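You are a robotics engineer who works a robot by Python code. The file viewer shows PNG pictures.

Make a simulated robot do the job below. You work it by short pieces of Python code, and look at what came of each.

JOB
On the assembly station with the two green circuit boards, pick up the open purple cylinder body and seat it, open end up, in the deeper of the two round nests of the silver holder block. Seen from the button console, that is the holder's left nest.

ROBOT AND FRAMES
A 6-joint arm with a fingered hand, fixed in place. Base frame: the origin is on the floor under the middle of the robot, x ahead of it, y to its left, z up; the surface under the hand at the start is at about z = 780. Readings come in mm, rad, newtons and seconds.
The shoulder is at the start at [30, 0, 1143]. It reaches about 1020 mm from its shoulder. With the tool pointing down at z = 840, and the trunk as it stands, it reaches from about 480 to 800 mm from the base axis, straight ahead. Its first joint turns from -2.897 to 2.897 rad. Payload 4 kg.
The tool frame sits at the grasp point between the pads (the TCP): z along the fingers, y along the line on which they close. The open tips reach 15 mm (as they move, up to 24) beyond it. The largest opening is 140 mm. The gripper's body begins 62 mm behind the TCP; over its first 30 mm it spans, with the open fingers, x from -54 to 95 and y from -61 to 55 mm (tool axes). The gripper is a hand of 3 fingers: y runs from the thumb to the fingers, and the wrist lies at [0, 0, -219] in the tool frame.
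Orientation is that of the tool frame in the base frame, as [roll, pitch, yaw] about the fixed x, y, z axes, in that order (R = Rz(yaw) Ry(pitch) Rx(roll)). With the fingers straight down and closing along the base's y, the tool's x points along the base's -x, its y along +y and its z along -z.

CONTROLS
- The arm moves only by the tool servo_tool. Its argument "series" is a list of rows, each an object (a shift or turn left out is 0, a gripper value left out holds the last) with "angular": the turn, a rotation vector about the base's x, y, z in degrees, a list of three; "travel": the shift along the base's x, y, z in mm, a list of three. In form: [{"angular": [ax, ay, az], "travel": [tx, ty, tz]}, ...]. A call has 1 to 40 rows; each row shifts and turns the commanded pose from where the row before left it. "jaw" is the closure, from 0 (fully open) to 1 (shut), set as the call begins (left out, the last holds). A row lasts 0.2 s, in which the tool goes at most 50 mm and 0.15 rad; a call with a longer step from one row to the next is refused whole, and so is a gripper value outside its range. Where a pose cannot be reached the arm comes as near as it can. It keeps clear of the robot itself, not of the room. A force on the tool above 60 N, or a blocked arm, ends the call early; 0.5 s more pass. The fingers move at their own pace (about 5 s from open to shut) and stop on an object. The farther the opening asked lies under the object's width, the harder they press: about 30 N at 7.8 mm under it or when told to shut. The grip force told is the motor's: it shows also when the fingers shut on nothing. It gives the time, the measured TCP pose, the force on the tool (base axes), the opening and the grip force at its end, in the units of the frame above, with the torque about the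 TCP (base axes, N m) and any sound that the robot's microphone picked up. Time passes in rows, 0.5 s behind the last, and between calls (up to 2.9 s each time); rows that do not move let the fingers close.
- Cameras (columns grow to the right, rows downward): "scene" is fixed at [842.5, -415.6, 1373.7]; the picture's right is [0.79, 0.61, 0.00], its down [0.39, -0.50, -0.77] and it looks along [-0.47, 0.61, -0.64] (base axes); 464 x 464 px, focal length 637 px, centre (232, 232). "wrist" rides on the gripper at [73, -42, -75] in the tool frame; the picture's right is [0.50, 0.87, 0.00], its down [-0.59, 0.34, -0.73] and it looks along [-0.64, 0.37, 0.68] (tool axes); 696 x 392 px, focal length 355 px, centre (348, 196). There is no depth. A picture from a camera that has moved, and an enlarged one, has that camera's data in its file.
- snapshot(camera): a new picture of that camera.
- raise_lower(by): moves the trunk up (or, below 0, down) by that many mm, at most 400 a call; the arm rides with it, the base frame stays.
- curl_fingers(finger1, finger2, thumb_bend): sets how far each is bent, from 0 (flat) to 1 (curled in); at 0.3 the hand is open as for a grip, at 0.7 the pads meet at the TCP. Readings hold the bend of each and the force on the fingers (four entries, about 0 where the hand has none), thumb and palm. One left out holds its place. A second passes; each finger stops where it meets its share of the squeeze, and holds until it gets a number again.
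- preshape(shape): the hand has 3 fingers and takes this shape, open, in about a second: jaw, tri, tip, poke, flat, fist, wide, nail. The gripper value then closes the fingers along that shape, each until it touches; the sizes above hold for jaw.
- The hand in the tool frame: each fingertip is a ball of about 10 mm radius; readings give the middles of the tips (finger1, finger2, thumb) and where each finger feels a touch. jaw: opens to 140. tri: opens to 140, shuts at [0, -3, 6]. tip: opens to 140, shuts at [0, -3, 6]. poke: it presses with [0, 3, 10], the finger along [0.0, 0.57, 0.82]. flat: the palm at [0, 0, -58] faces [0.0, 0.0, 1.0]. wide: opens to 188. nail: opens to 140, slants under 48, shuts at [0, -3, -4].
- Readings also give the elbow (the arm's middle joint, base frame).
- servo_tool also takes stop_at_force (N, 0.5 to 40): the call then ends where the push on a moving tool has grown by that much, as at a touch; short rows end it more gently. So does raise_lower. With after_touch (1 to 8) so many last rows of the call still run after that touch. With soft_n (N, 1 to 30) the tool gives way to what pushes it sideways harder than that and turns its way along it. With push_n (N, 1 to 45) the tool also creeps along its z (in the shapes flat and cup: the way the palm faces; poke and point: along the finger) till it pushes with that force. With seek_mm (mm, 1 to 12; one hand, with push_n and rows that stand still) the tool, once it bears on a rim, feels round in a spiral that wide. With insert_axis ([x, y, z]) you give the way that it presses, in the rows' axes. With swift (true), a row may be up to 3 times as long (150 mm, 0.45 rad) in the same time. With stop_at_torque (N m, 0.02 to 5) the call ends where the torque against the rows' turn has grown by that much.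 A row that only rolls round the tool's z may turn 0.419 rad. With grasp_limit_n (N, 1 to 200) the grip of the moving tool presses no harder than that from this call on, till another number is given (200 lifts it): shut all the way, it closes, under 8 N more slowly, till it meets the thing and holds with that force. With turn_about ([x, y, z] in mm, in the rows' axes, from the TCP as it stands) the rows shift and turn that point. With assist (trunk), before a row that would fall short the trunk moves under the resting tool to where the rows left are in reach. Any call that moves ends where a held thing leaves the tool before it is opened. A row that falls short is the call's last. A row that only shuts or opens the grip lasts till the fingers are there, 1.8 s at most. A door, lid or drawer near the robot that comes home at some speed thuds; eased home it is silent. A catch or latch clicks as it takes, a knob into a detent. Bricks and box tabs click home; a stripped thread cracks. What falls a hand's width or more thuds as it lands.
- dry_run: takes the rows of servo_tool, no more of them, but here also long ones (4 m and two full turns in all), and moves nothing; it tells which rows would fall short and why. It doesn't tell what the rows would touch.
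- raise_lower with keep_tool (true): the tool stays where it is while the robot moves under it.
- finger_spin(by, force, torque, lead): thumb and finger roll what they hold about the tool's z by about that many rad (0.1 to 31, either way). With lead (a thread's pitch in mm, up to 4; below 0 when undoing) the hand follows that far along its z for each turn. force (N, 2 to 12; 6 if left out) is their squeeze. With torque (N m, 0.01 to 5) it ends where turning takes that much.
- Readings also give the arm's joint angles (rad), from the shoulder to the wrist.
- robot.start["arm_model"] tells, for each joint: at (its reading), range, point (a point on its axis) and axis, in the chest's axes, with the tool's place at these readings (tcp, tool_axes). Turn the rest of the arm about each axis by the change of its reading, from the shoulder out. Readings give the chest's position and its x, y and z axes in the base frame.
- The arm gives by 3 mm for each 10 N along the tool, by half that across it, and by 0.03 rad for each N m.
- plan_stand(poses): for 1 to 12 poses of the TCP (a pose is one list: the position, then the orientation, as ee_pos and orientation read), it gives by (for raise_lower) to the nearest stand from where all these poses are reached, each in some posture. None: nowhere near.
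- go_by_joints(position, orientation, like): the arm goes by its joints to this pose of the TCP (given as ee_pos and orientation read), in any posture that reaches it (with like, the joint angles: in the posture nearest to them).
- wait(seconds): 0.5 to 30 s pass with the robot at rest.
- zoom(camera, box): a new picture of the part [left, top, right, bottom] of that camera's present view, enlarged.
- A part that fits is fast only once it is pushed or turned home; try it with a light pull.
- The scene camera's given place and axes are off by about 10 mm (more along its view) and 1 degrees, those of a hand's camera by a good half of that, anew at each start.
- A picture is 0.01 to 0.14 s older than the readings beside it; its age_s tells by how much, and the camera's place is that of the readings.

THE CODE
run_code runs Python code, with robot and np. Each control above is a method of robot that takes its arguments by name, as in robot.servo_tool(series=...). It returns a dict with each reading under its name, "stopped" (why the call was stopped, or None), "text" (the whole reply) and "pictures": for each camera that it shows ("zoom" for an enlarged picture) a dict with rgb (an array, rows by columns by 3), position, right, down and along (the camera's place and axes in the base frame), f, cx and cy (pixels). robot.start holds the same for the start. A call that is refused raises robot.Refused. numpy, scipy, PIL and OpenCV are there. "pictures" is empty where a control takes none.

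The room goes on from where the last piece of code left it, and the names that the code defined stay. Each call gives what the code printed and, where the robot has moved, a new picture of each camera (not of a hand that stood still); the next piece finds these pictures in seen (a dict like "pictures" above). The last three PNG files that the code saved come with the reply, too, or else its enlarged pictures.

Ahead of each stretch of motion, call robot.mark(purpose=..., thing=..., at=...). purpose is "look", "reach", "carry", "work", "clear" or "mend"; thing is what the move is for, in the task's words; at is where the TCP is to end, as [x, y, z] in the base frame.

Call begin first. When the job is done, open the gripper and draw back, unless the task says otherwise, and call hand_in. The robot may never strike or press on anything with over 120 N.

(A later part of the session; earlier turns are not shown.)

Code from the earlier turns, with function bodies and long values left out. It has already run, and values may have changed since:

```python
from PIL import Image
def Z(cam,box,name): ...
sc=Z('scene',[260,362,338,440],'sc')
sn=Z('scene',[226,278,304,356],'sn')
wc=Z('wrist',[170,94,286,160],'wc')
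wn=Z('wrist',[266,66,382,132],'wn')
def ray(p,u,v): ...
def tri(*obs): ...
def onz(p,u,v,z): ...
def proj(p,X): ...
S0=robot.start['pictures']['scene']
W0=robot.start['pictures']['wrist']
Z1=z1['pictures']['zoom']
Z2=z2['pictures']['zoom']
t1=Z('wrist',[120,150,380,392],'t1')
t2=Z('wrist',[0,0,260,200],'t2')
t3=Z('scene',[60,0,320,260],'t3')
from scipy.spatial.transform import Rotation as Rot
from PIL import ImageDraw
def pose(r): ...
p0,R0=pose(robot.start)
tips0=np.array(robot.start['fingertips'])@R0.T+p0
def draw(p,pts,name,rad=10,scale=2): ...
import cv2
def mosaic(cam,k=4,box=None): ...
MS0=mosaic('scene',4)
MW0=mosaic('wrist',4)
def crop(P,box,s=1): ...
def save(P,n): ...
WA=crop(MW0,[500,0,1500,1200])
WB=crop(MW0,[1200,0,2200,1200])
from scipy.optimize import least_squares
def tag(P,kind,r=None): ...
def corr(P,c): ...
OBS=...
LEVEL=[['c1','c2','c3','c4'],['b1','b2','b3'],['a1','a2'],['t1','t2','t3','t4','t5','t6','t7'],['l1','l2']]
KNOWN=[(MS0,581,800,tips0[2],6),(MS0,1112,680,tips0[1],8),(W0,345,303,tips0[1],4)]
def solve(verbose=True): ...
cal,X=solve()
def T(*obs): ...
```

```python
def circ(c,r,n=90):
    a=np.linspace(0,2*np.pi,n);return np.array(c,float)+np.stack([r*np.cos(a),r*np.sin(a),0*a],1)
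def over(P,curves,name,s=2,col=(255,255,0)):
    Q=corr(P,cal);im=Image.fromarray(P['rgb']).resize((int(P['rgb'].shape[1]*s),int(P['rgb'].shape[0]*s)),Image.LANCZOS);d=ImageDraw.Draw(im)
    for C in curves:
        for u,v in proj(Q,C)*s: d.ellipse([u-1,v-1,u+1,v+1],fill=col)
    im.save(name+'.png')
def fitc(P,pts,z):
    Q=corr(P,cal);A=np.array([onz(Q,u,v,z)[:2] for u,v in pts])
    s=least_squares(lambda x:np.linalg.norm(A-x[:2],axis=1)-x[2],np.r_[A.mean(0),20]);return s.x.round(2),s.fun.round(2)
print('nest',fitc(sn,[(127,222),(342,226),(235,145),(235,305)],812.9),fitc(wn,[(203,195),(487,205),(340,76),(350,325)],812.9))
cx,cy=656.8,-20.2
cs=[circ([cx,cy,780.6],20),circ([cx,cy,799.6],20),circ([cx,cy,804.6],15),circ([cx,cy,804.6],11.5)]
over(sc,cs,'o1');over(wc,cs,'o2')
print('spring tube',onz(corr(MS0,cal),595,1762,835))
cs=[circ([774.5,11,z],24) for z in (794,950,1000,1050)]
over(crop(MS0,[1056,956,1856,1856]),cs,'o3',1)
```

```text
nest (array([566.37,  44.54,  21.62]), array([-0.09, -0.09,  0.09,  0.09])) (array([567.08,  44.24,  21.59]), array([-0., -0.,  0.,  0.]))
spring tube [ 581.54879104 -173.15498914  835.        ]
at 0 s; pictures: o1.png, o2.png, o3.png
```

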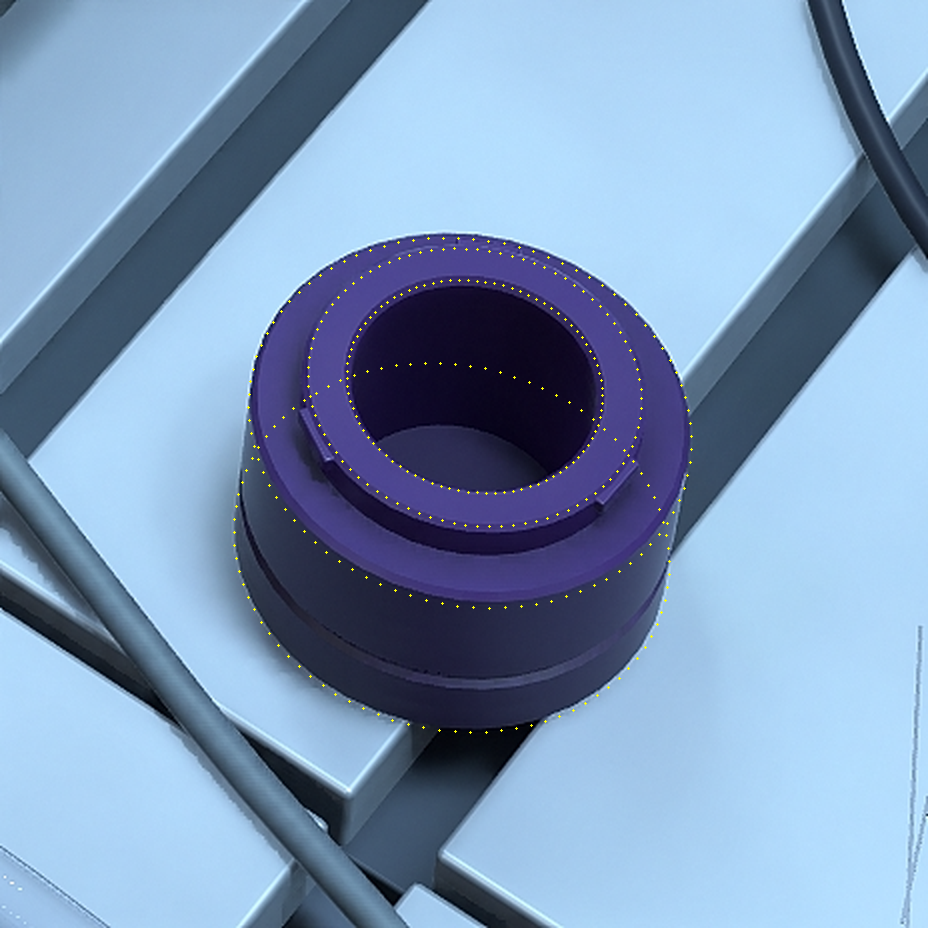

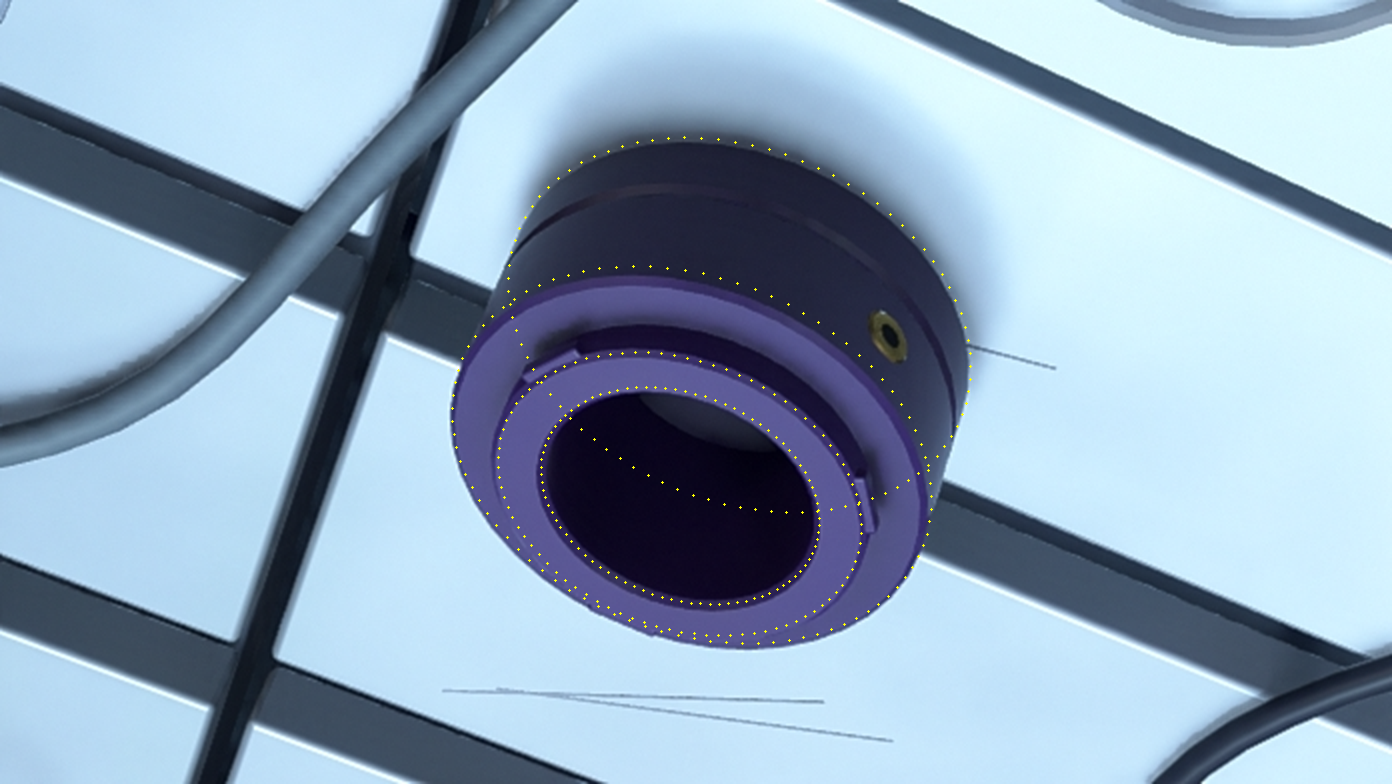

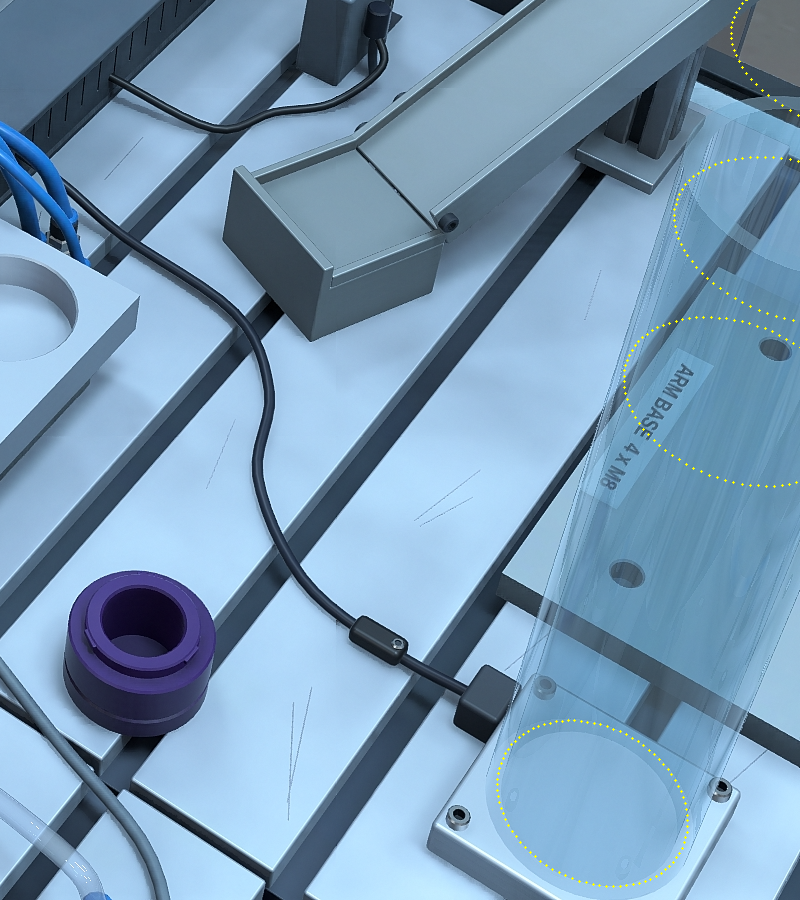

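```python
def dens(L,n=30):
    L=np.array(L,float);return np.concatenate([np.linspace(a,b,n,endpoint=False) for a,b in zip(L[:-1],L[1:])])
def match(P,LP,Q,LQ):
    Pc,Qc=corr(P,cal),corr(Q,cal);D=dens(LQ);out=[]
    for u,v in LP:
        o1,d1=ray(Pc,u,v);e=[]
        for a,b in D:
            o2,d2=ray(Qc,a,b);n=np.cross(d1,d2);e.append(abs((o2-o1)@n)/np.linalg.norm(n))
        i=np.argmin(e);x=tri((Pc,u,v),(Qc,*D[i]));out.append(x[0]);print((u,v),D[i].round(),x)
    return np.array(out)
print('cable');cab=match(MS0,[(975,1520),(1010,1572),(1050,1627),(1100,1683),(1150,1738),(1190,1790),(1215,1850)],WA,[(395,343),(350,388),(310,428),(270,470),(230,503),(180,525),(120,533),(60,530)])
print('hose');ho=match(MS0,[(1140,1215),(1125,1180),(1090,1140),(1050,1100),(1010,1073),(960,1048),(900,1025),(800,993)],WB,[(258,432),(272,453),(300,420),(350,365),(400,320),(428,300),(470,225),(530,110),(580,10)])
print('hose2');ho2=match(MS0,[(1115,1150),(1090,1110),(1040,1075),(980,1045),(930,1000),(870,945)],WB,[(355,435),(385,400),(420,330),(460,290),(550,225),(700,120),(850,10)])
print('duct',T((MS0,1026,994),(WB,686,308)))
save(crop(MS0,[880,980,1220,1330],3),'o1');save(crop(WB,[150,180,550,530],3),'o2')
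```

```text
cable
(975, 1520) [ 62. 530.] (array([627., -82., 871.]), [2.2, 2.2])
(1010, 1572) [ 62. 530.] (array([638.1, -83.7, 860.7]), [1.2, 1.2])
(1050, 1627) [ 66. 530.] (array([650.1, -84.9, 849.3]), [0.0, 0.0])
(1100, 1683) [333. 405.] (array([645.5, -48.3, 778.8]), [0.0, 0.0])
(1150, 1738) [162. 527.] (array([675.1, -73.5, 811.9]), [0.0, 0.0])
(1190, 1790) [234. 500.] (array([683.3, -63.3, 783.6]), [0.0, 0.0])
(1215, 1850) [263. 476.] (array([691.8, -60.7, 760.2]), [0.0, 0.0])
hose
(1140, 1215) [298. 422.] (array([561.7,  97.6, 786.7]), [0.0, 0.0])
(1125, 1180) [272. 453.] (array([560.4,  87.9, 809.2]), [0.1, 0.1])
(1090, 1140) [273. 452.] (array([550.7,  81. , 826.1]), [0.0, 0.0])
(1050, 1100) [268. 447.] (array([540.7,  72.4, 843.4]), [0.0, 0.0])
(1010, 1073) [333. 383.] (array([522.8,  76.9, 841. ]), [0.0, 0.0])
(960, 1048) [442. 275.] (array([497.2,  86.4, 830. ]), [0.0, 0.0])
(900, 1025) [496. 175.] (array([476. ,  82.8, 830.5]), [0.0, 0.0])
(800, 993) [578.  13.] (array([444.9,  73.4, 835.1]), [2.1, 2.1])
hose2
(1115, 1150) [376. 410.] (array([544.4, 107.9, 797.1]), [0.0, 0.0])
(1090, 1110) [355. 435.] (array([540.6,  96.6, 821. ]), [0.0, 0.0])
(1040, 1075) [391. 388.] (array([523.5,  93.1, 828.7]), [0.1, 0.1])
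(980, 1045) [443. 307.] (array([502.1,  90.2, 831.4]), [0.0, 0.0])
(930, 1000) [580. 204.] (array([473.5, 102.2, 826.4]), [0.0, 0.0])
(870, 945) [820.  32.] (array([429.8, 126.6, 810.9]), [0.0, 0.0])
duct (array([483.9, 145.4, 806.9]), [1.9, 1.9])
at 0 s; pictures: o1.png, o2.png
```

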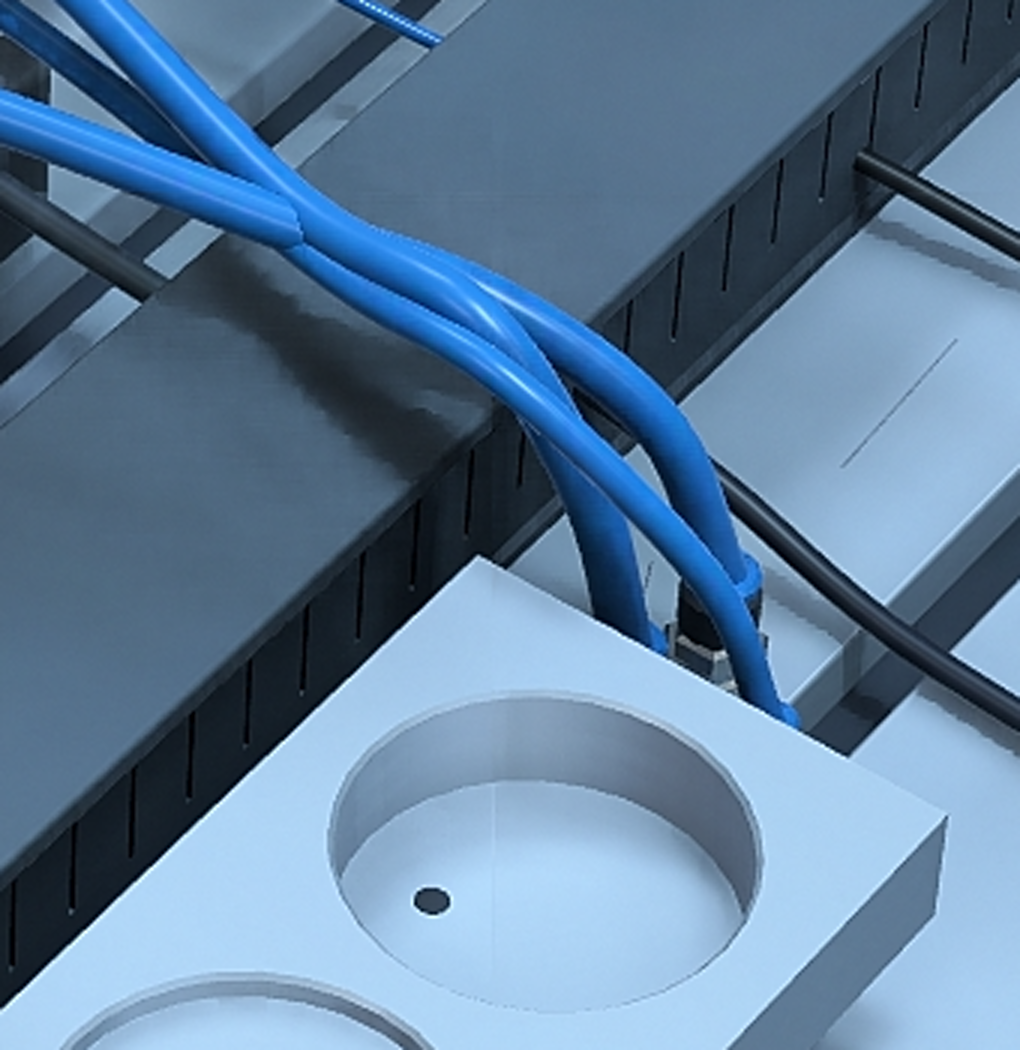

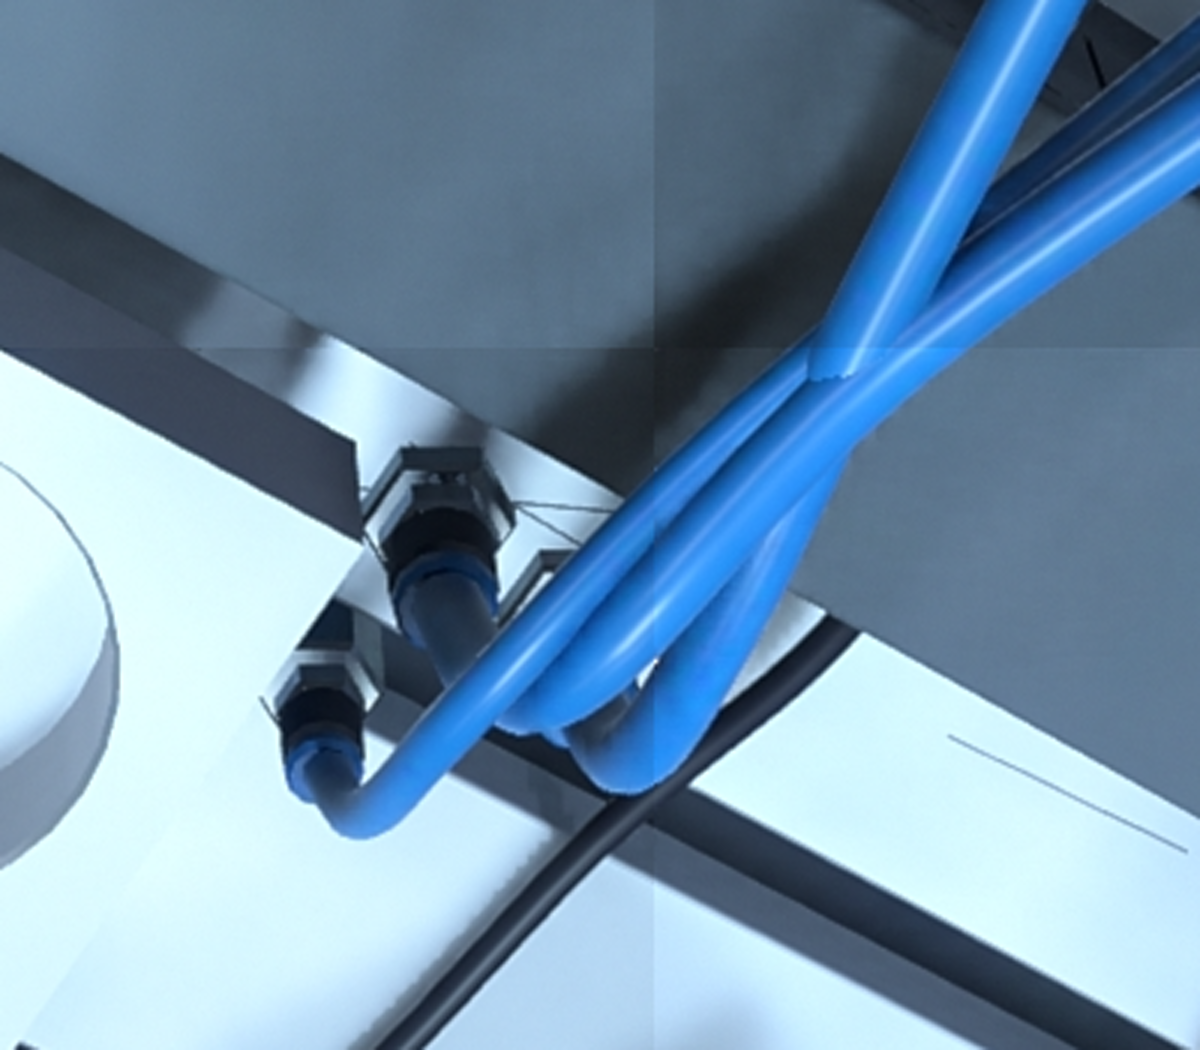

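```python
match(MS0,[(1300,875),(1200,965),(1100,1057)],WB,[(250,287),(430,388),(850,692)])
def smooth(d,n,rot=(0,0,0)):
    t=np.linspace(0,1,n+1);s=np.diff(3*t**2-2*t**3)
    return [{'travel':(np.array(d,float)*k).tolist(),'angular':(np.array(rot,float)*k).tolist()} for k in s]
way=np.array([p0,[656.8,-20.2,885],[656.8,-20.2,808],[656.8,-20.2,870],[566.6,44.3,870],[566.6,44.3,830],[566.6,44.3,950]])
print(robot.dry_run(series=[{'travel':d.tolist()} for d in np.diff(way,axis=0)])['text'])
```

```text
(1300, 875) [808. 662.] (array([535.2, 232.4, 827.8]), [0.3, 0.3])
(1200, 965) [654. 550.] (array([530.6, 176.7, 822.2]), [0.3, 0.3])
(1100, 1057) [486. 429.] (array([526.6, 123.5, 816.4]), [0.1, 0.1])
every row is in reach
fingertips at the last pose, as now bent (base frame): [[497.0, 84.0, 944.0], [637.0, 84.0, 944.0], [567.0, -36.0, 944.0]]
at 0 s; pictures: scene, wrist
```

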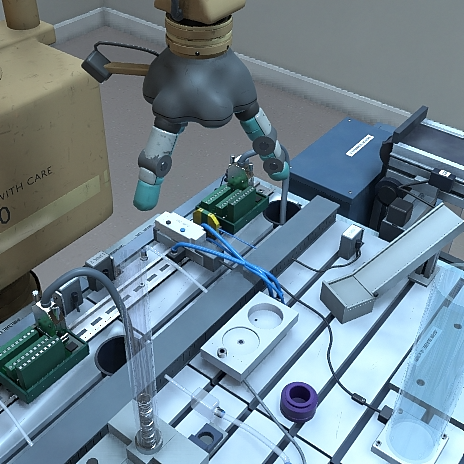

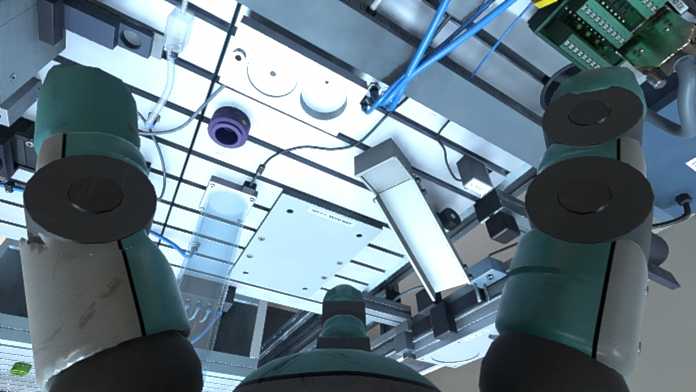

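```python
tgt=np.array([656.8,-20.2,860.])
robot.mark(purpose='reach',thing='purple cylinder body',at=[656.8,-20.2,810])
r1=robot.servo_tool(series=smooth(tgt-p0,14),jaw=0.555)
cmd=tgt.copy()
print(r1['text'])
```

```text
clock: 3.2
ee_pos: [658.1, -21.8, 859.5]
orientation: [3.14, -0.003, -3.142]
force: [0.0, 0.7, 0.2]
wrist_torque: [-0.02, 0.01, 0.03]
gripper_width: 61.5
grasp_force: 0.0
shape: jaw
bend: [0.52, 0.52, 0.53]
finger forces: [0.0, 0.0, 0.0, 0.1, 0.0, 0.0]
fingertips: [[35.3, 21.6, 5.0], [-35.9, 21.0, 4.8], [-0.4, -40.7, 5.6]]
joint angles: [0.033, 1.018, 0.0, 2.433, 0.0, 1.571, -1.604]
elbow: [341.3, -7.8, 1334.6]
joints allow a turn about the tool's z of: [4.538, -1.396]
trunk travel left (down, up): [-143.0, 447.0]
chest position: [0.7, 0.5, 1142.9]
chest axes: [[1.0, 0.0, -0.0003], [0.0, 1.0, 0.0], [0.0003, 0.0, 1.0]]
at 3 s; pictures: scene, wrist
```

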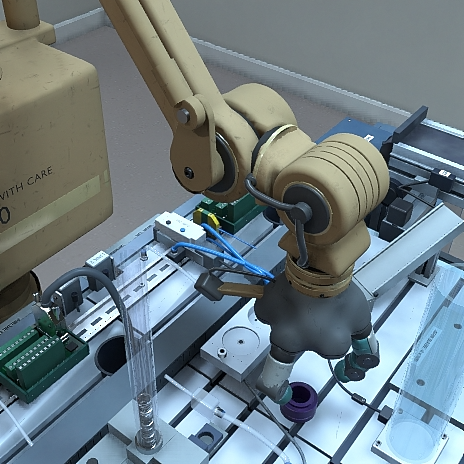

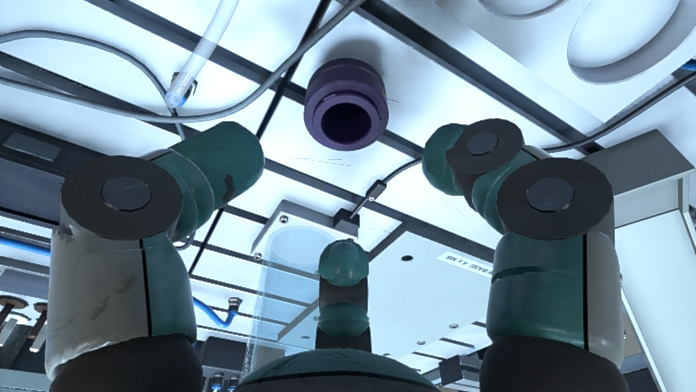

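```python
MS1=tag(mosaic('scene',4,[200,232,432,464]),'s');MW1=tag(mosaic('wrist',4),'w',r1)
print(MW1['position'])
p1,R1=pose(r1);tips1=np.array(r1['fingertips'])@R1.T+p1
def ball(P,c,r=10):
    Q=corr(P,cal);d=c-Q['position'];d/=np.linalg.norm(d);a=np.cross(d,[0,0,1]);a/=np.linalg.norm(a);b=np.cross(d,a)
    t=np.linspace(0,2*np.pi,60)[:,None];return np.vstack([c+r*(np.cos(t)*a+np.sin(t)*b),c])
def cylc(cx,cy,z): return [circ([cx,cy,z+.5],20),circ([cx,cy,z+19.4],20),circ([cx,cy,z+24.3],15.2),circ([cx,cy,z+24.3],11.5)]
W1A=crop(MW1,[800,150,2000,1250]);W1B=crop(MW1,[1784,0,2784,700])
over(W1A,cylc(cx,cy,780.6)+[ball(W1A,t) for t in tips1]+[np.array(list(X.values()))],'o1',1,(255,0,0))
over(MS1,cylc(cx,cy,780.6)+[ball(MS1,t) for t in tips1],'o2',1)
over(W1B,[circ([566.6,44.3,812.9],21.6),np.array(list(X.values()))],'o3',1,(255,0,0))
```

```text
[584.6 -63.5 936.1]
at 3 s; pictures: o1.png, o2.png, o3.png
```

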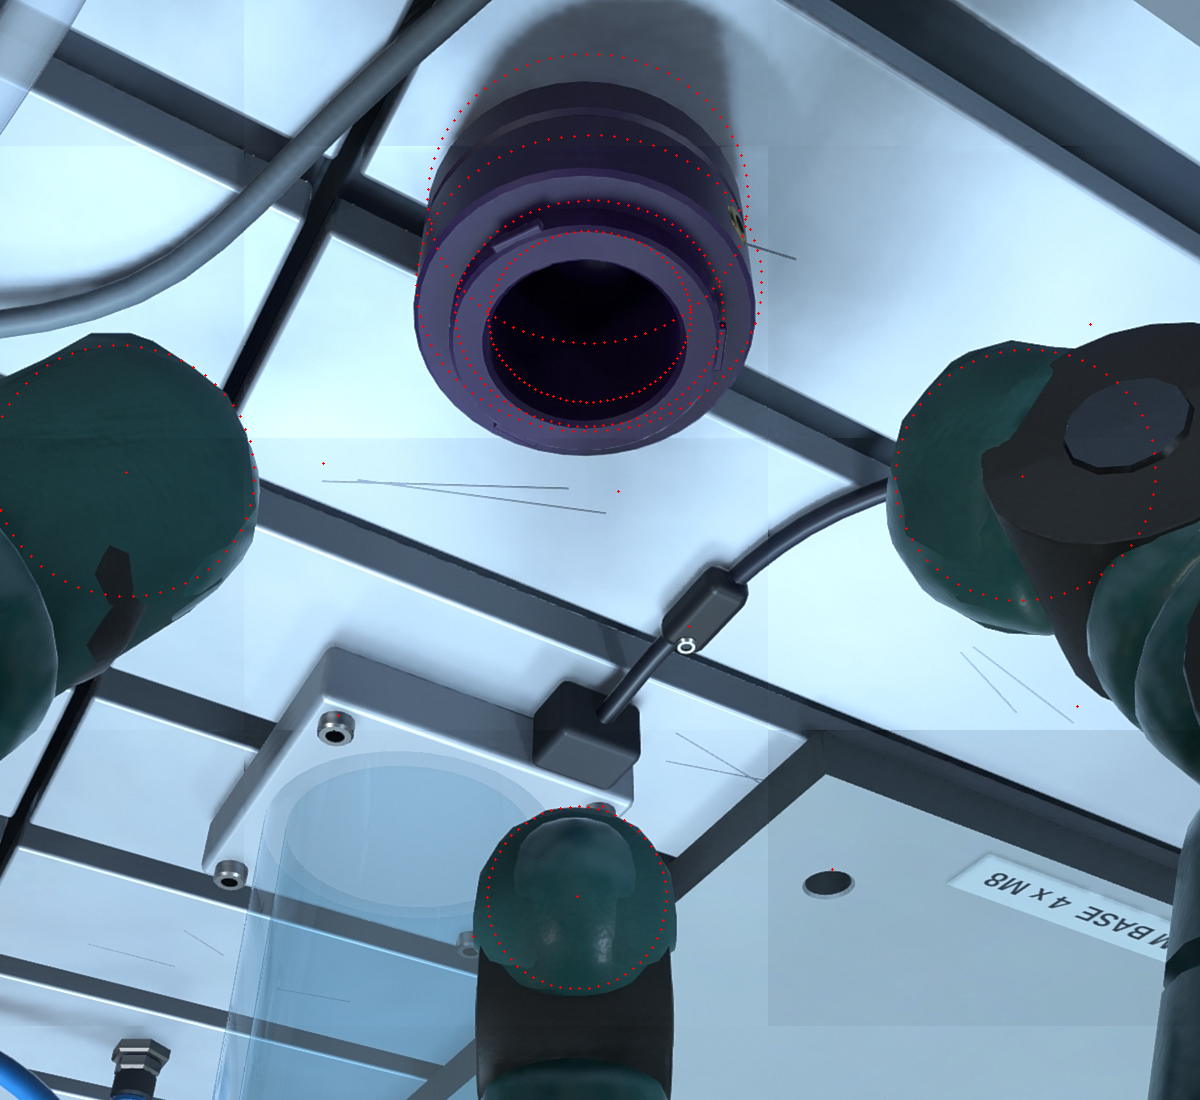

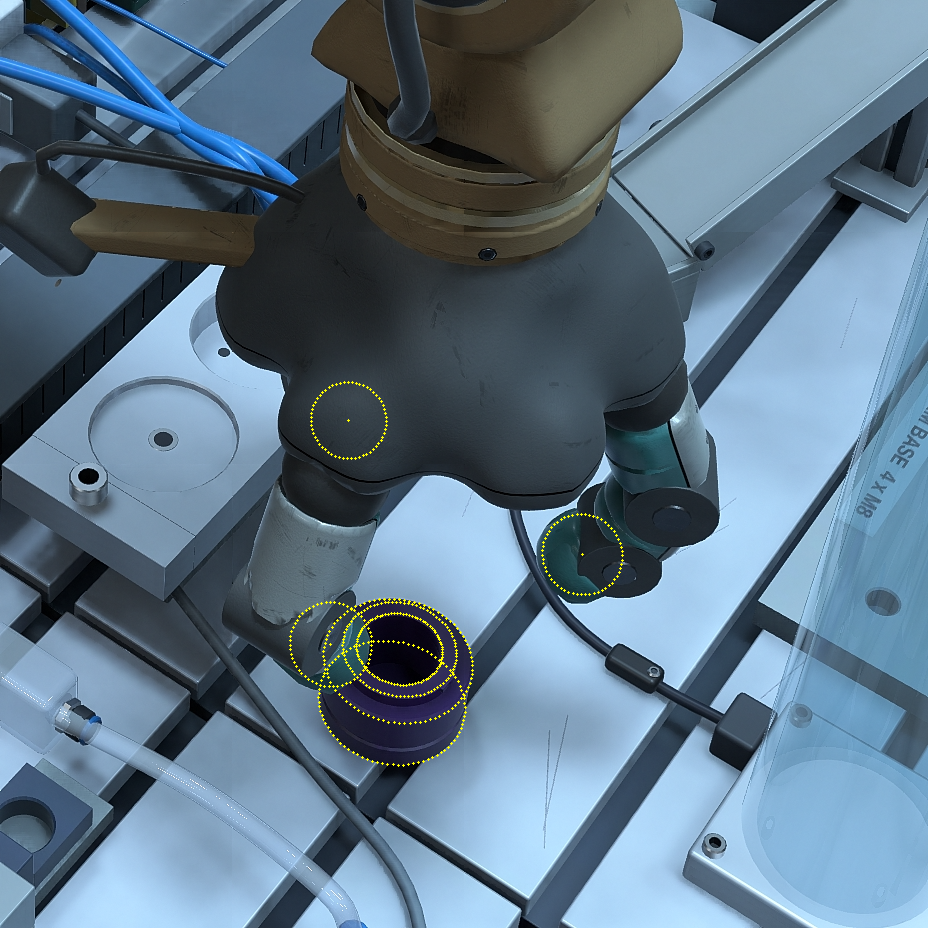

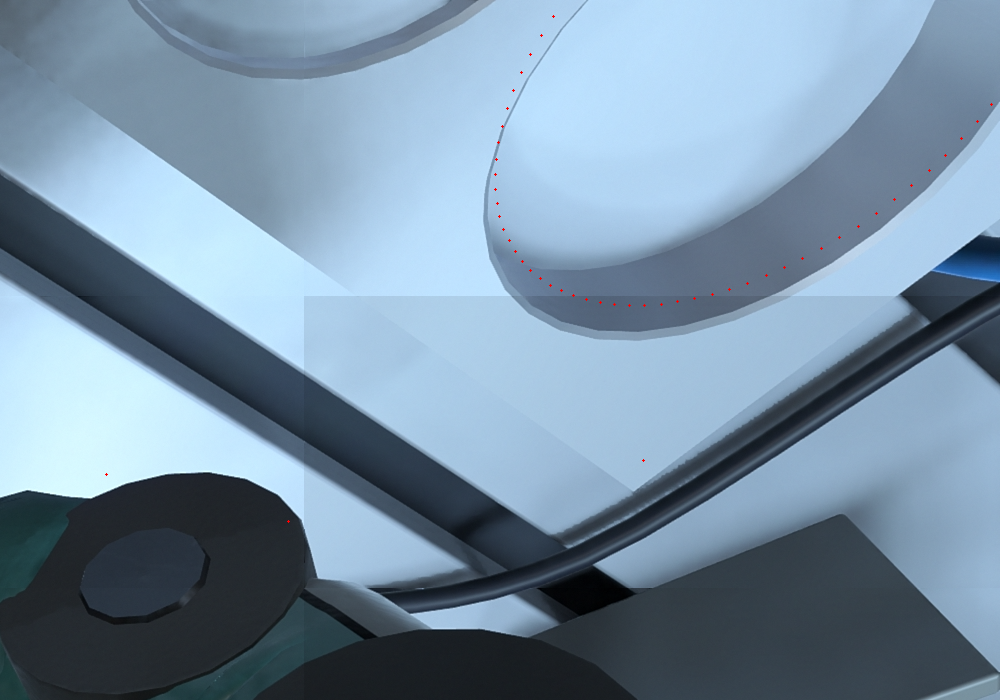

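```python
for n,uv in dict(clip=(686,646),b1=(335,736),a1=(828.5,884.5),t1=(323,481),t2=(606,513),t3=(1073,722)).items(): OBS[n].append((W1A,*uv))
OBS['t2']=OBS['t2'][1:]
OBS['c1'].append((W1B,633,492))
KNOWN=[(MS0,581,800,tips0[2],6),(MS0,1112,680,tips0[1],8),(W0,345,303,tips0[1],4),
 (W1A,120,474,tips1[2],10),(W1A,1028,486,tips1[0],10),(W1A,575,901,tips1[1],8),(MS1,581,558,tips1[1],4),(MS1,329,644,tips1[2],5)]
for P in (MW0,WA,WB,W0,wc,wn,Z2,t1,t2): P['view']=0
for P in (MW1,W1A,W1B): P['view']=1
CIRC={'bore':([656.8,-20.2,805,11.5],[(sc,[(173,190),(302.5,195),(238,138.5),(238,247)]),(wc,[(268.5,235),(410.5,262),(325,193),(356,305)]),(W1A,[(483,338),(687,338),(585,257),(585,427)])]),
 'nest':([566.6,44.3,813,21.6],[(sn,[(127,222),(342,226),(235,145),(235,305)]),(wn,[(203,195),(487,205),(340,76),(350,325)]),(W1B,[(582,0),(484,215),(636,340),(800,296),(1000,135),(520,303)])])}
def corr(P,c):
    Q=dict(P);B=np.stack([P['right'],P['down'],P['along']],1)
    d=np.array(c[:6] if P['kind']=='s' else c[6:12])
    v=P.get('view')
    if v is not None and len(c)>=18+6*v: d=d+c[12+6*v:18+6*v]
    Q['position']=P['position']+B@d[:3]
    B2=B@Rot.from_rotvec(np.radians(d[3:])).as_matrix()
    Q['right'],Q['down'],Q['along']=B2.T;return Q
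def solve(nv,verbose=True):
    names=list(OBS);X0=np.array([T(*OBS[n])[0] for n in names]);nc=12+6*nv;ne=nc+3*len(names)
    def res(x):
        c=x[:nc];X=dict(zip(names,x[nc:ne].reshape(-1,3)));r=[];cache={}
        def C(P):
            if id(P) not in cache: cache[id(P)]=corr(P,c)
            return cache[id(P)]
        for n in names:
            for P,u,v in OBS[n]: r+=list((proj(C(P),X[n])-[u,v])/1.2)
        for P,u,v,K,s in KNOWN: r+=list((proj(C(P),K)-[u,v])/s)
        for g in LEVEL:
            z=np.array([X[n][2] for n in g]);r+=list((z-z.mean())/0.2)
        for (k,(_,ob)),q in zip(CIRC.items(),x[ne:].reshape(-1,4)):
            for P,pts in ob:
                for u,v in pts: r.append((np.linalg.norm(onz(C(P),u,v,q[2])[:2]-q[:2])-q[3])/0.3)
            if k=='nest': r.append((q[2]-X['c1'][2])/0.2)
        r+=list(c/np.array([10,10,15,1,1,1,5,5,8,.6,.6,.6]+[.4,.4,.4,.1,.1,.1]*nv))
        r.append((X['t2'][2]-780)/6)
        return np.array(r)
    s=least_squares(res,np.r_[cal[:12],np.zeros(6*nv),X0.ravel(),np.ravel([v[0] for v in CIRC.values()])],loss='soft_l1',f_scale=2)
    sd=np.sqrt(np.diag(np.linalg.inv(s.jac.T@s.jac)))
    c=s.x[:nc];X=dict(zip(names,s.x[nc:ne].reshape(-1,3)));Cc=dict(zip(CIRC,s.x[ne:].reshape(-1,4)))
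    print(c.reshape(-1,6).round(2),sd[:12].round(2),s.cost)
    if verbose:
        for i,n in enumerate(names): print(n,X[n].round(1),[(proj(corr(P,c),X[n])-[u,v]).round(1).tolist() for P,u,v in OBS[n]])
        for P,u,v,K,_ in KNOWN: print((proj(corr(P,c),K)-[u,v]).round(1))
    print({k:v.round(2) for k,v in Cc.items()},sd[ne:].round(2))
    return c,X,Cc
cal,X,Cc=solve(2)
```

```text
[[  6.36 -10.79   8.39  -0.4    1.29  -0.83]
 [  0.28  -4.39 -11.46  -0.16   0.34  -0.16]
 [ -0.13   0.18   0.1   -0.04  -0.     0.04]
 [  0.13  -0.21  -0.13   0.04   0.01  -0.05]] [3.86 2.21 2.18 0.16 0.34 0.15 0.84 0.77 1.01 0.18 0.19 0.23] 22.4759748938665
nh [557.   40.6 801.6] [[-0.3, 0.2], [0.1, 0.2]]
sh [567.8  -5.2 811.7] [[0.0, -0.0], [-0.0, -0.0]]
hs [563.7 -35.1 820.5] [[-0.6, 0.3], [0.2, 0.3]]
c1 [597.1  72.7 814.2] [[1.9, -0.2], [-1.8, -0.3], [0.6, -0.1]]
c2 [596.8 -42.9 814.1] [[0.6, -0.2], [-0.1, -0.4]]
c3 [539.3 -42.8 813.9] [[-0.6, -1.3], [-0.5, 0.6]]
c4 [538.9  72.5 814. ] [[-0.7, 0.5], [0.3, 0.5]]
clip [711.7  29.4 788.3] [[0.6, -0.6], [-0.4, -0.4], [-0.1, -0.2]]
b1 [751.1 -13.3 796.4] [[0.5, 0.2], [0.5, 0.5], [-0.2, -0.9]]
b2 [751.1  36.5 796.3] [[-0.4, -0.1], [-0.1, 0.7]]
b3 [801.3  36.4 796.3] [[-0.6, 0.1], [0.0, 1.4]]
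a1 [752.1  88.2 791.6] [[-0.0, 0.4], [0.1, -0.5], [0.1, 0.3]]
a2 [752.3 195.7 791.6] [[0.2, -0.4], [-0.3, -0.3]]
t1 [714.3 -32.6 781.7] [[-0.1, 0.1], [0.7, -0.2], [-0.3, 0.1]]
t2 [698.7   6.8 781.7] [[0.5, -0.3], [-0.2, 0.1]]
t3 [700.1 104.  781.7] [[0.5, -0.0], [-0.3, -1.1], [0.2, 0.3]]
t4 [639.8  47.4 781.7] [[0.4, -0.0], [-0.0, -0.4]]
t5 [632.8  75.1 781.7] [[0.7, -0.7], [-0.5, -0.7]]
t6 [545.1 137.  781.7] [[-0.3, -0.3], [-0.1, 0.3]]
t7 [543.6 162.2 781.7] [[-0.0, -0.9], [-0.4, 0.0]]
l1 [569.3 228.9 819.1] [[-0.5, 2.0], [0.8, 0.7]]
l2 [582.5 228.9 819.1] [[-0.5, 0.1], [0.0, 0.6]]
[0.4 0.2]
[-2.3  3.5]
[ 0.2 -0.8]
[10.4  6.4]
[-6.5  6.3]
[-0.1  0.5]
[-4.9 -0.5]
[-4.4  1.7]
{'bore': array([658.48, -20.17, 806.5 ,  11.74]), 'nest': array([567.93,  43.77, 814.33,  21.72])} [0.61 0.63 0.8  0.1  0.72 0.82 0.78 0.11]
at 3 s; pictures: none, as the robot has not moved
```

```python
g=np.array([658.4,-20.5,805.3])
robot.mark(purpose='reach',thing='purple cylinder body',at=g.tolist())
r2=robot.servo_tool(series=smooth(g-p1,7))
cmd=cmd+g-p1
print(r2['text'],cmd)
p2,R2=pose(r2);tips2=np.array(r2['fingertips'])@R2.T+p2
MW2=tag(mosaic('wrist',3,[170,90,520,340]),'w',r2);MS2=tag(mosaic('scene',4,[200,290,400,464]),'s')
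over(MW2,cylc(658.5,-20.2,782)+[ball(MW2,t,11) for t in tips2],'o1',1,(255,0,0))
over(MS2,cylc(658.5,-20.2,782)+[ball(MS2,t,11) for t in tips2],'o2',1)
```

```text
clock: 4.9
ee_pos: [656.9, -19.2, 804.2]
orientation: [3.14, -0.001, -3.142]
force: [0.0, 0.2, 0.4]
wrist_torque: [0.0, 0.0, -0.03]
gripper_width: 62.1
grasp_force: 0.0
shape: jaw
bend: [0.52, 0.52, 0.53]
finger forces: [0.0, 0.0, 0.1, 0.1, 0.0, 0.0]
fingertips: [[35.3, 21.6, 5.0], [-35.9, 21.0, 4.8], [-0.4, -40.7, 5.6]]
joint angles: [0.03, 1.138, 0.0, 2.513, 0.0, 1.571, -1.6]
elbow: [360.7, -8.9, 1298.0]
joints allow a turn about the tool's z of: [4.538, -1.396]
trunk travel left (down, up): [-143.0, 447.0]
chest position: [0.6, 0.6, 1142.8]
chest axes: [[1.0, 0.0, -0.0003], [0.0, 1.0, 0.0], [0.0003, 0.0, 1.0]] [657.1 -18.9 805.8]
at 5 s; pictures: scene, wrist, o1.png, o2.png
```

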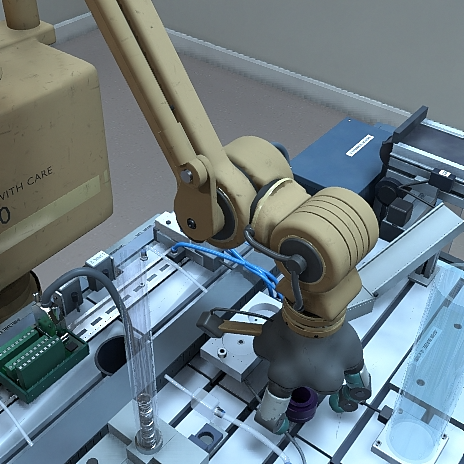

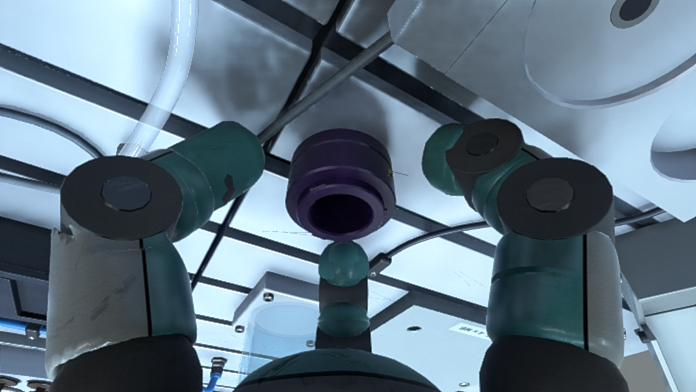

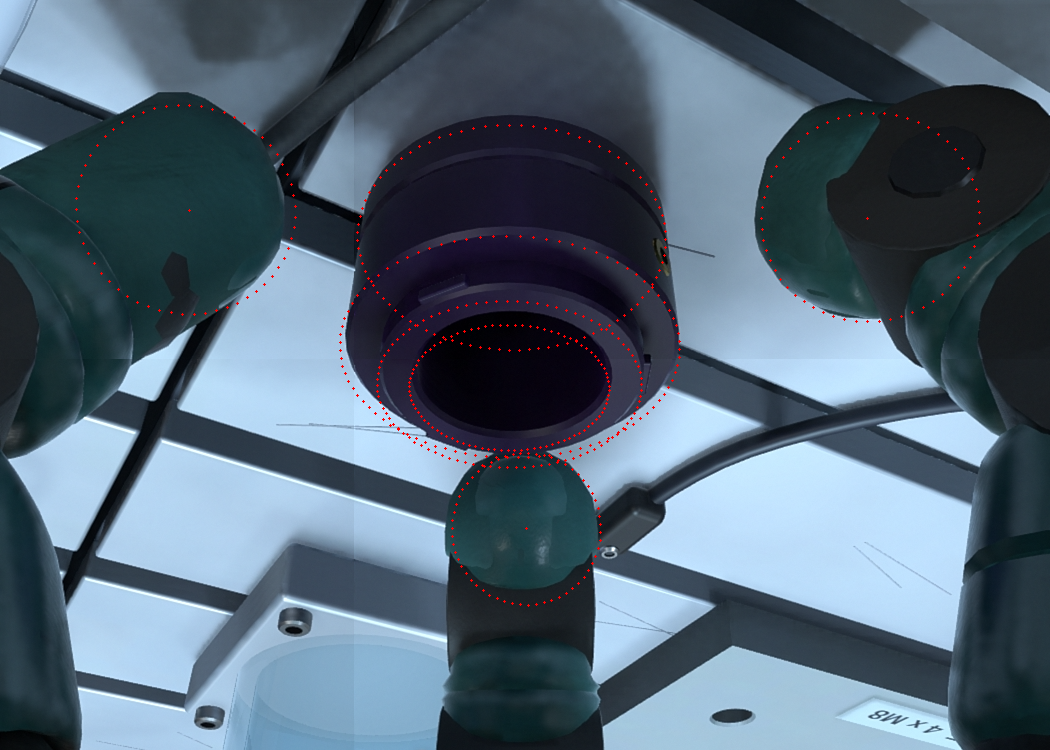

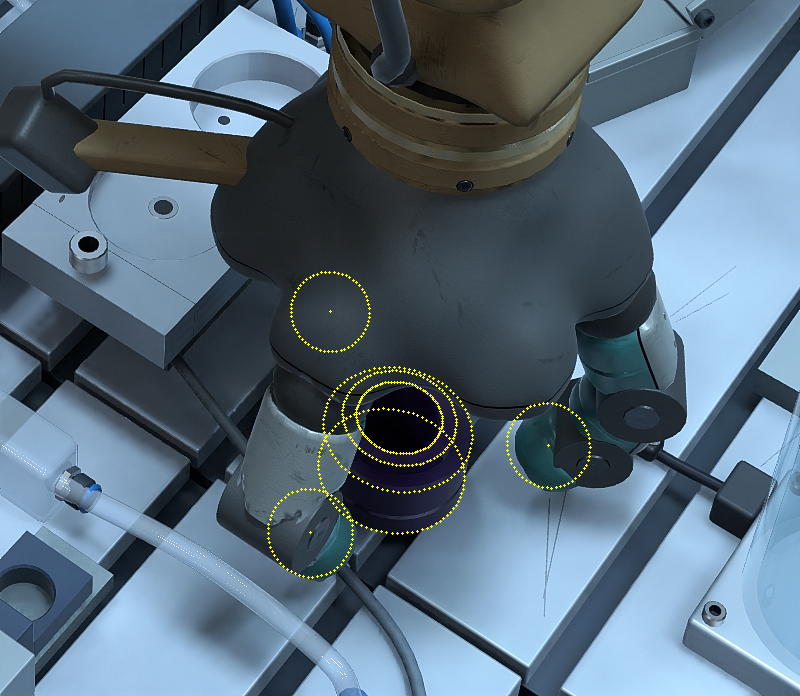

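```python
for P,r in ((MW0,robot.start),(MW1,r1),(MW2,r2)):
    p,R=pose(r);print(p,(R.T@(P['position']-p)).round(2),(P['position']-R@np.array([73,-42.2,-75])).round(2),P['right'],P['along'])
MW2['view']=2
for n,uv in dict(clip=(609.5,552.5),b1=(294,627),a1=(732,716.5),t1=(277,424.5),t3=(951,595)).items(): OBS[n].append((MW2,*uv))
W2B=tag(mosaic('wrist',3,[360,0,696,230]),'w',r2);W2B['view']=2
over(W2B,[np.array(list(X.values()))],'o1',1,(255,0,0))
W2C=tag(Z('wrist',[226,120,458,250],'o2'),'w',r2);W2C['view']=2
```

```text
[ 486.2   20.5 1014.7] [ 73.46 -42.71 -75.39] [ 485.74   19.99 1015.09] [-0.5     0.866  -0.0008] [ 0.6365  0.3669 -0.6785]
[658.1 -21.8 859.5] [ 73.71 -41.61 -76.45] [657.39 -21.21 860.95] [-0.4996  0.8663  0.001 ] [ 0.6358  0.3675 -0.6787]
[656.9 -19.2 804.2] [ 72.96 -41.71 -74.69] [656.94 -18.71 803.89] [-0.4984  0.8669  0.0003] [ 0.6355  0.3657 -0.6801]
at 5 s; pictures: o1.png, o2.png
```

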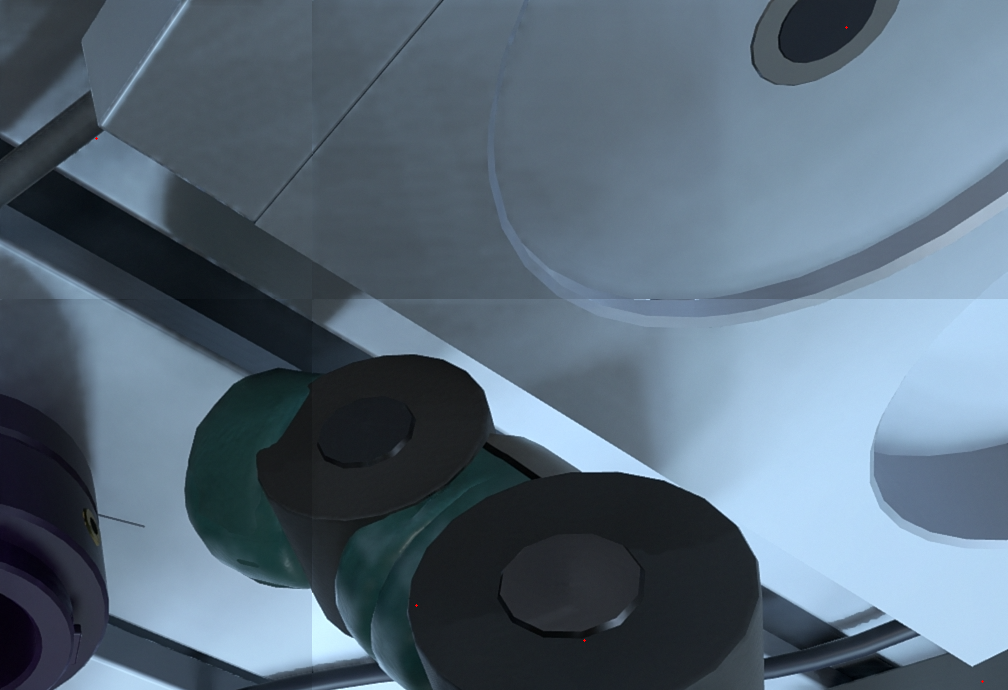

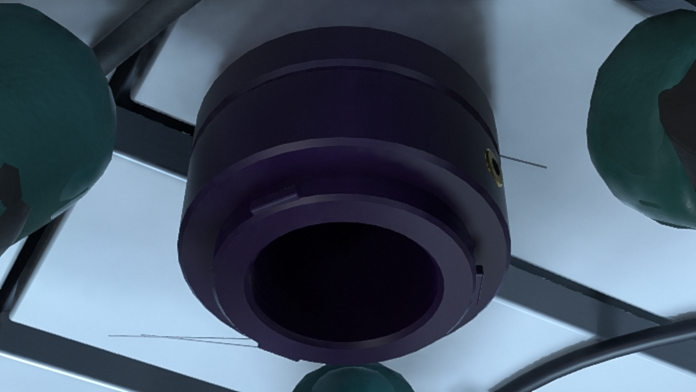

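```python
CAMT=np.array([73.1,-42.2,-75.3])
al=np.array([-np.cos(np.radians(42.75))*np.sqrt(.75),np.cos(np.radians(42.75))*.5,np.sin(np.radians(42.75))]);ri=np.array([.5,np.sqrt(.75),0]);dn=np.cross(al,ri)
RD=np.diag([-1.,1,-1])
def setpose(P,p,R=RD):
    P['position']=p+R@CAMT;P['right'],P['down'],P['along']=R@ri,R@dn,R@al;P['tp']=np.array(p,float)
def avgpose(P,r,c):
    p,R=pose(r);return (p+P['position']-R@CAMT+np.array(c))/3
A0=avgpose(MW0,robot.start,[486.6,20.1,1014.8]);A1=avgpose(MW1,r1,[657.2,-20.6,860.1]);A2=avgpose(MW2,r2,[657.5,-19.3,805.9])
print(A0,A1,A2)
for P in (MW0,WA,WB,W0,wc,wn): setpose(P,A0)
for P in (MW1,W1A,W1B): setpose(P,A1)
for P in (MW2,W2B,W2C): setpose(P,A2)
def nov(P):
    Q=dict(P);Q.pop('view');return Q
tp=lambda r,A:np.array(r['fingertips'])@RD.T+A
tips0,tips1,tips2=tp(robot.start,A0),tp(r1,A1),tp(r2,A2)
W1An=nov(W1A)
KNOWN=[(MS0,581,800,tips0[2],6),(MS0,1112,680,tips0[1],8),(nov(W0),345,303,tips0[1],4),
 (W1An,120,474,tips1[2],10),(W1An,1028,486,tips1[0],10),(W1An,575,901,tips1[1],8),(MS1,581,558,tips1[1],4),(MS1,329,644,tips1[2],5),(MS2,555,449,tips2[1],4),(MS2,313,534,tips2[2],5)]
OBS['c2'].append((W2B,103,128));OBS['c1'].append((W2B,972,666))
CIRC['bore'][1].append((W2C,[(247,287),(445,287),(346,220),(346,349)]))
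CIRC['nest'][1].append((W2B,[(870,465),(990,548),(905,519),(905,375)]))
cal,X,Cc=solve(3)
def truetool(P):
    v=P['view'];return P['tp']+np.stack([P['right'],P['down'],P['along']],1)@cal[12+6*v:15+6*v]
print(truetool(MW1),truetool(MW2))
b=Cc['bore'];over(MW2,cylc(b[0],b[1],b[2]-24.6)+[ball(MW2,t,11) for t in tp(r2,truetool(MW2))],'o1',1,(255,0,0))
```

```text
[ 486.21398785   20.19670779 1014.76474769] [657.5970687  -21.20327174 860.08278144] [657.14732119 -19.06995888 804.56474769]
[[  7.02  -9.99   8.88  -0.27   1.21  -0.8 ]
 [  0.86  -3.57 -12.65  -0.03   0.41  -0.16]
 [ -0.1    0.05   0.12  -0.01  -0.04   0.02]
 [  0.16  -0.36  -0.04   0.05   0.03  -0.  ]
 [ -0.11  -0.01  -0.25  -0.01   0.02  -0.02]] [3.54 2.07 1.92 0.15 0.31 0.14 0.64 0.57 0.84 0.15 0.17 0.21] 27.607875513716913
nh [556.   41.2 801.7] [[-0.2, 0.2], [0.1, 0.2]]
sh [566.9  -4.6 811.9] [[0.0, -0.0], [-0.0, -0.0]]
hs [562.9 -34.6 820.7] [[-0.6, 0.3], [0.2, 0.4]]
c1 [596.   73.3 814.3] [[1.7, -0.5], [-1.7, -0.7], [0.6, 0.2], [-0.1, -0.3]]
c2 [596.  -42.2 814.3] [[1.2, -0.6], [0.6, 0.5], [-0.3, -0.5]]
c3 [538.4 -42.3 814.1] [[-0.7, -1.1], [-0.5, 0.6]]
c4 [537.9  73.1 814.2] [[-0.5, 0.4], [0.2, 0.4]]
clip [710.7  30.  788.2] [[0.7, -0.6], [-0.5, -0.3], [0.0, -0.2], [-0.0, -0.0]]
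b1 [750.2 -12.7 796.2] [[0.5, 0.6], [0.4, 0.3], [-0.1, -1.6], [0.2, 0.7]]
b2 [750.1  37.2 796.1] [[-0.3, -0.0], [-0.1, 0.6]]
b3 [800.2  37.1 796.1] [[-0.6, 0.0], [-0.1, 1.5]]
a1 [751.1  88.8 791.4] [[0.1, 0.6], [-0.1, -0.5], [-0.1, 0.1], [0.5, 0.2]]
a2 [751.1 196.4 791.4] [[0.1, -0.4], [-0.3, -0.1]]
t1 [713.3 -32.1 781.8] [[-0.3, 0.2], [0.3, -0.1], [-0.3, 0.2], [0.3, -0.1]]
t2 [697.6   7.3 781.8] [[0.2, -0.3], [-0.1, 0.1]]
t3 [698.9 104.6 781.8] [[0.4, -0.3], [-0.5, -0.9], [0.3, 0.8], [-0.2, -0.7]]
t4 [638.7  48.  781.8] [[0.4, -0.0], [-0.0, -0.4]]
t5 [631.7  75.8 781.8] [[0.7, -0.7], [-0.5, -0.7]]
t6 [543.9 137.8 781.8] [[-0.2, -0.1], [-0.1, 0.2]]
t7 [542.4 163.  781.7] [[0.1, -0.7], [-0.4, -0.1]]
l1 [568.1 229.7 819.3] [[-0.5, 1.9], [0.8, 0.6]]
l2 [581.4 229.6 819.2] [[-0.5, 0.0], [-0.0, 0.6]]
[0.1 2.5]
[-2.1  5.8]
[-2.4 -1.7]
[11.9  7.6]
[-6.4  5.8]
[0.6 2. ]
[-3.1 -1.7]
[-2.9  0.5]
[-3.  -0.8]
[0.4 1.6]
{'bore': array([657.54, -19.62, 806.56,  11.73]), 'nest': array([566.85,  44.36, 814.41,  21.73])} [0.49 0.59 0.73 0.08 0.61 0.73 0.72 0.1 ]
[657.27727927 -21.20123256 859.84334802] [657.04144874 -19.25960827 804.72682917]
at 5 s; pictures: o1.png
```

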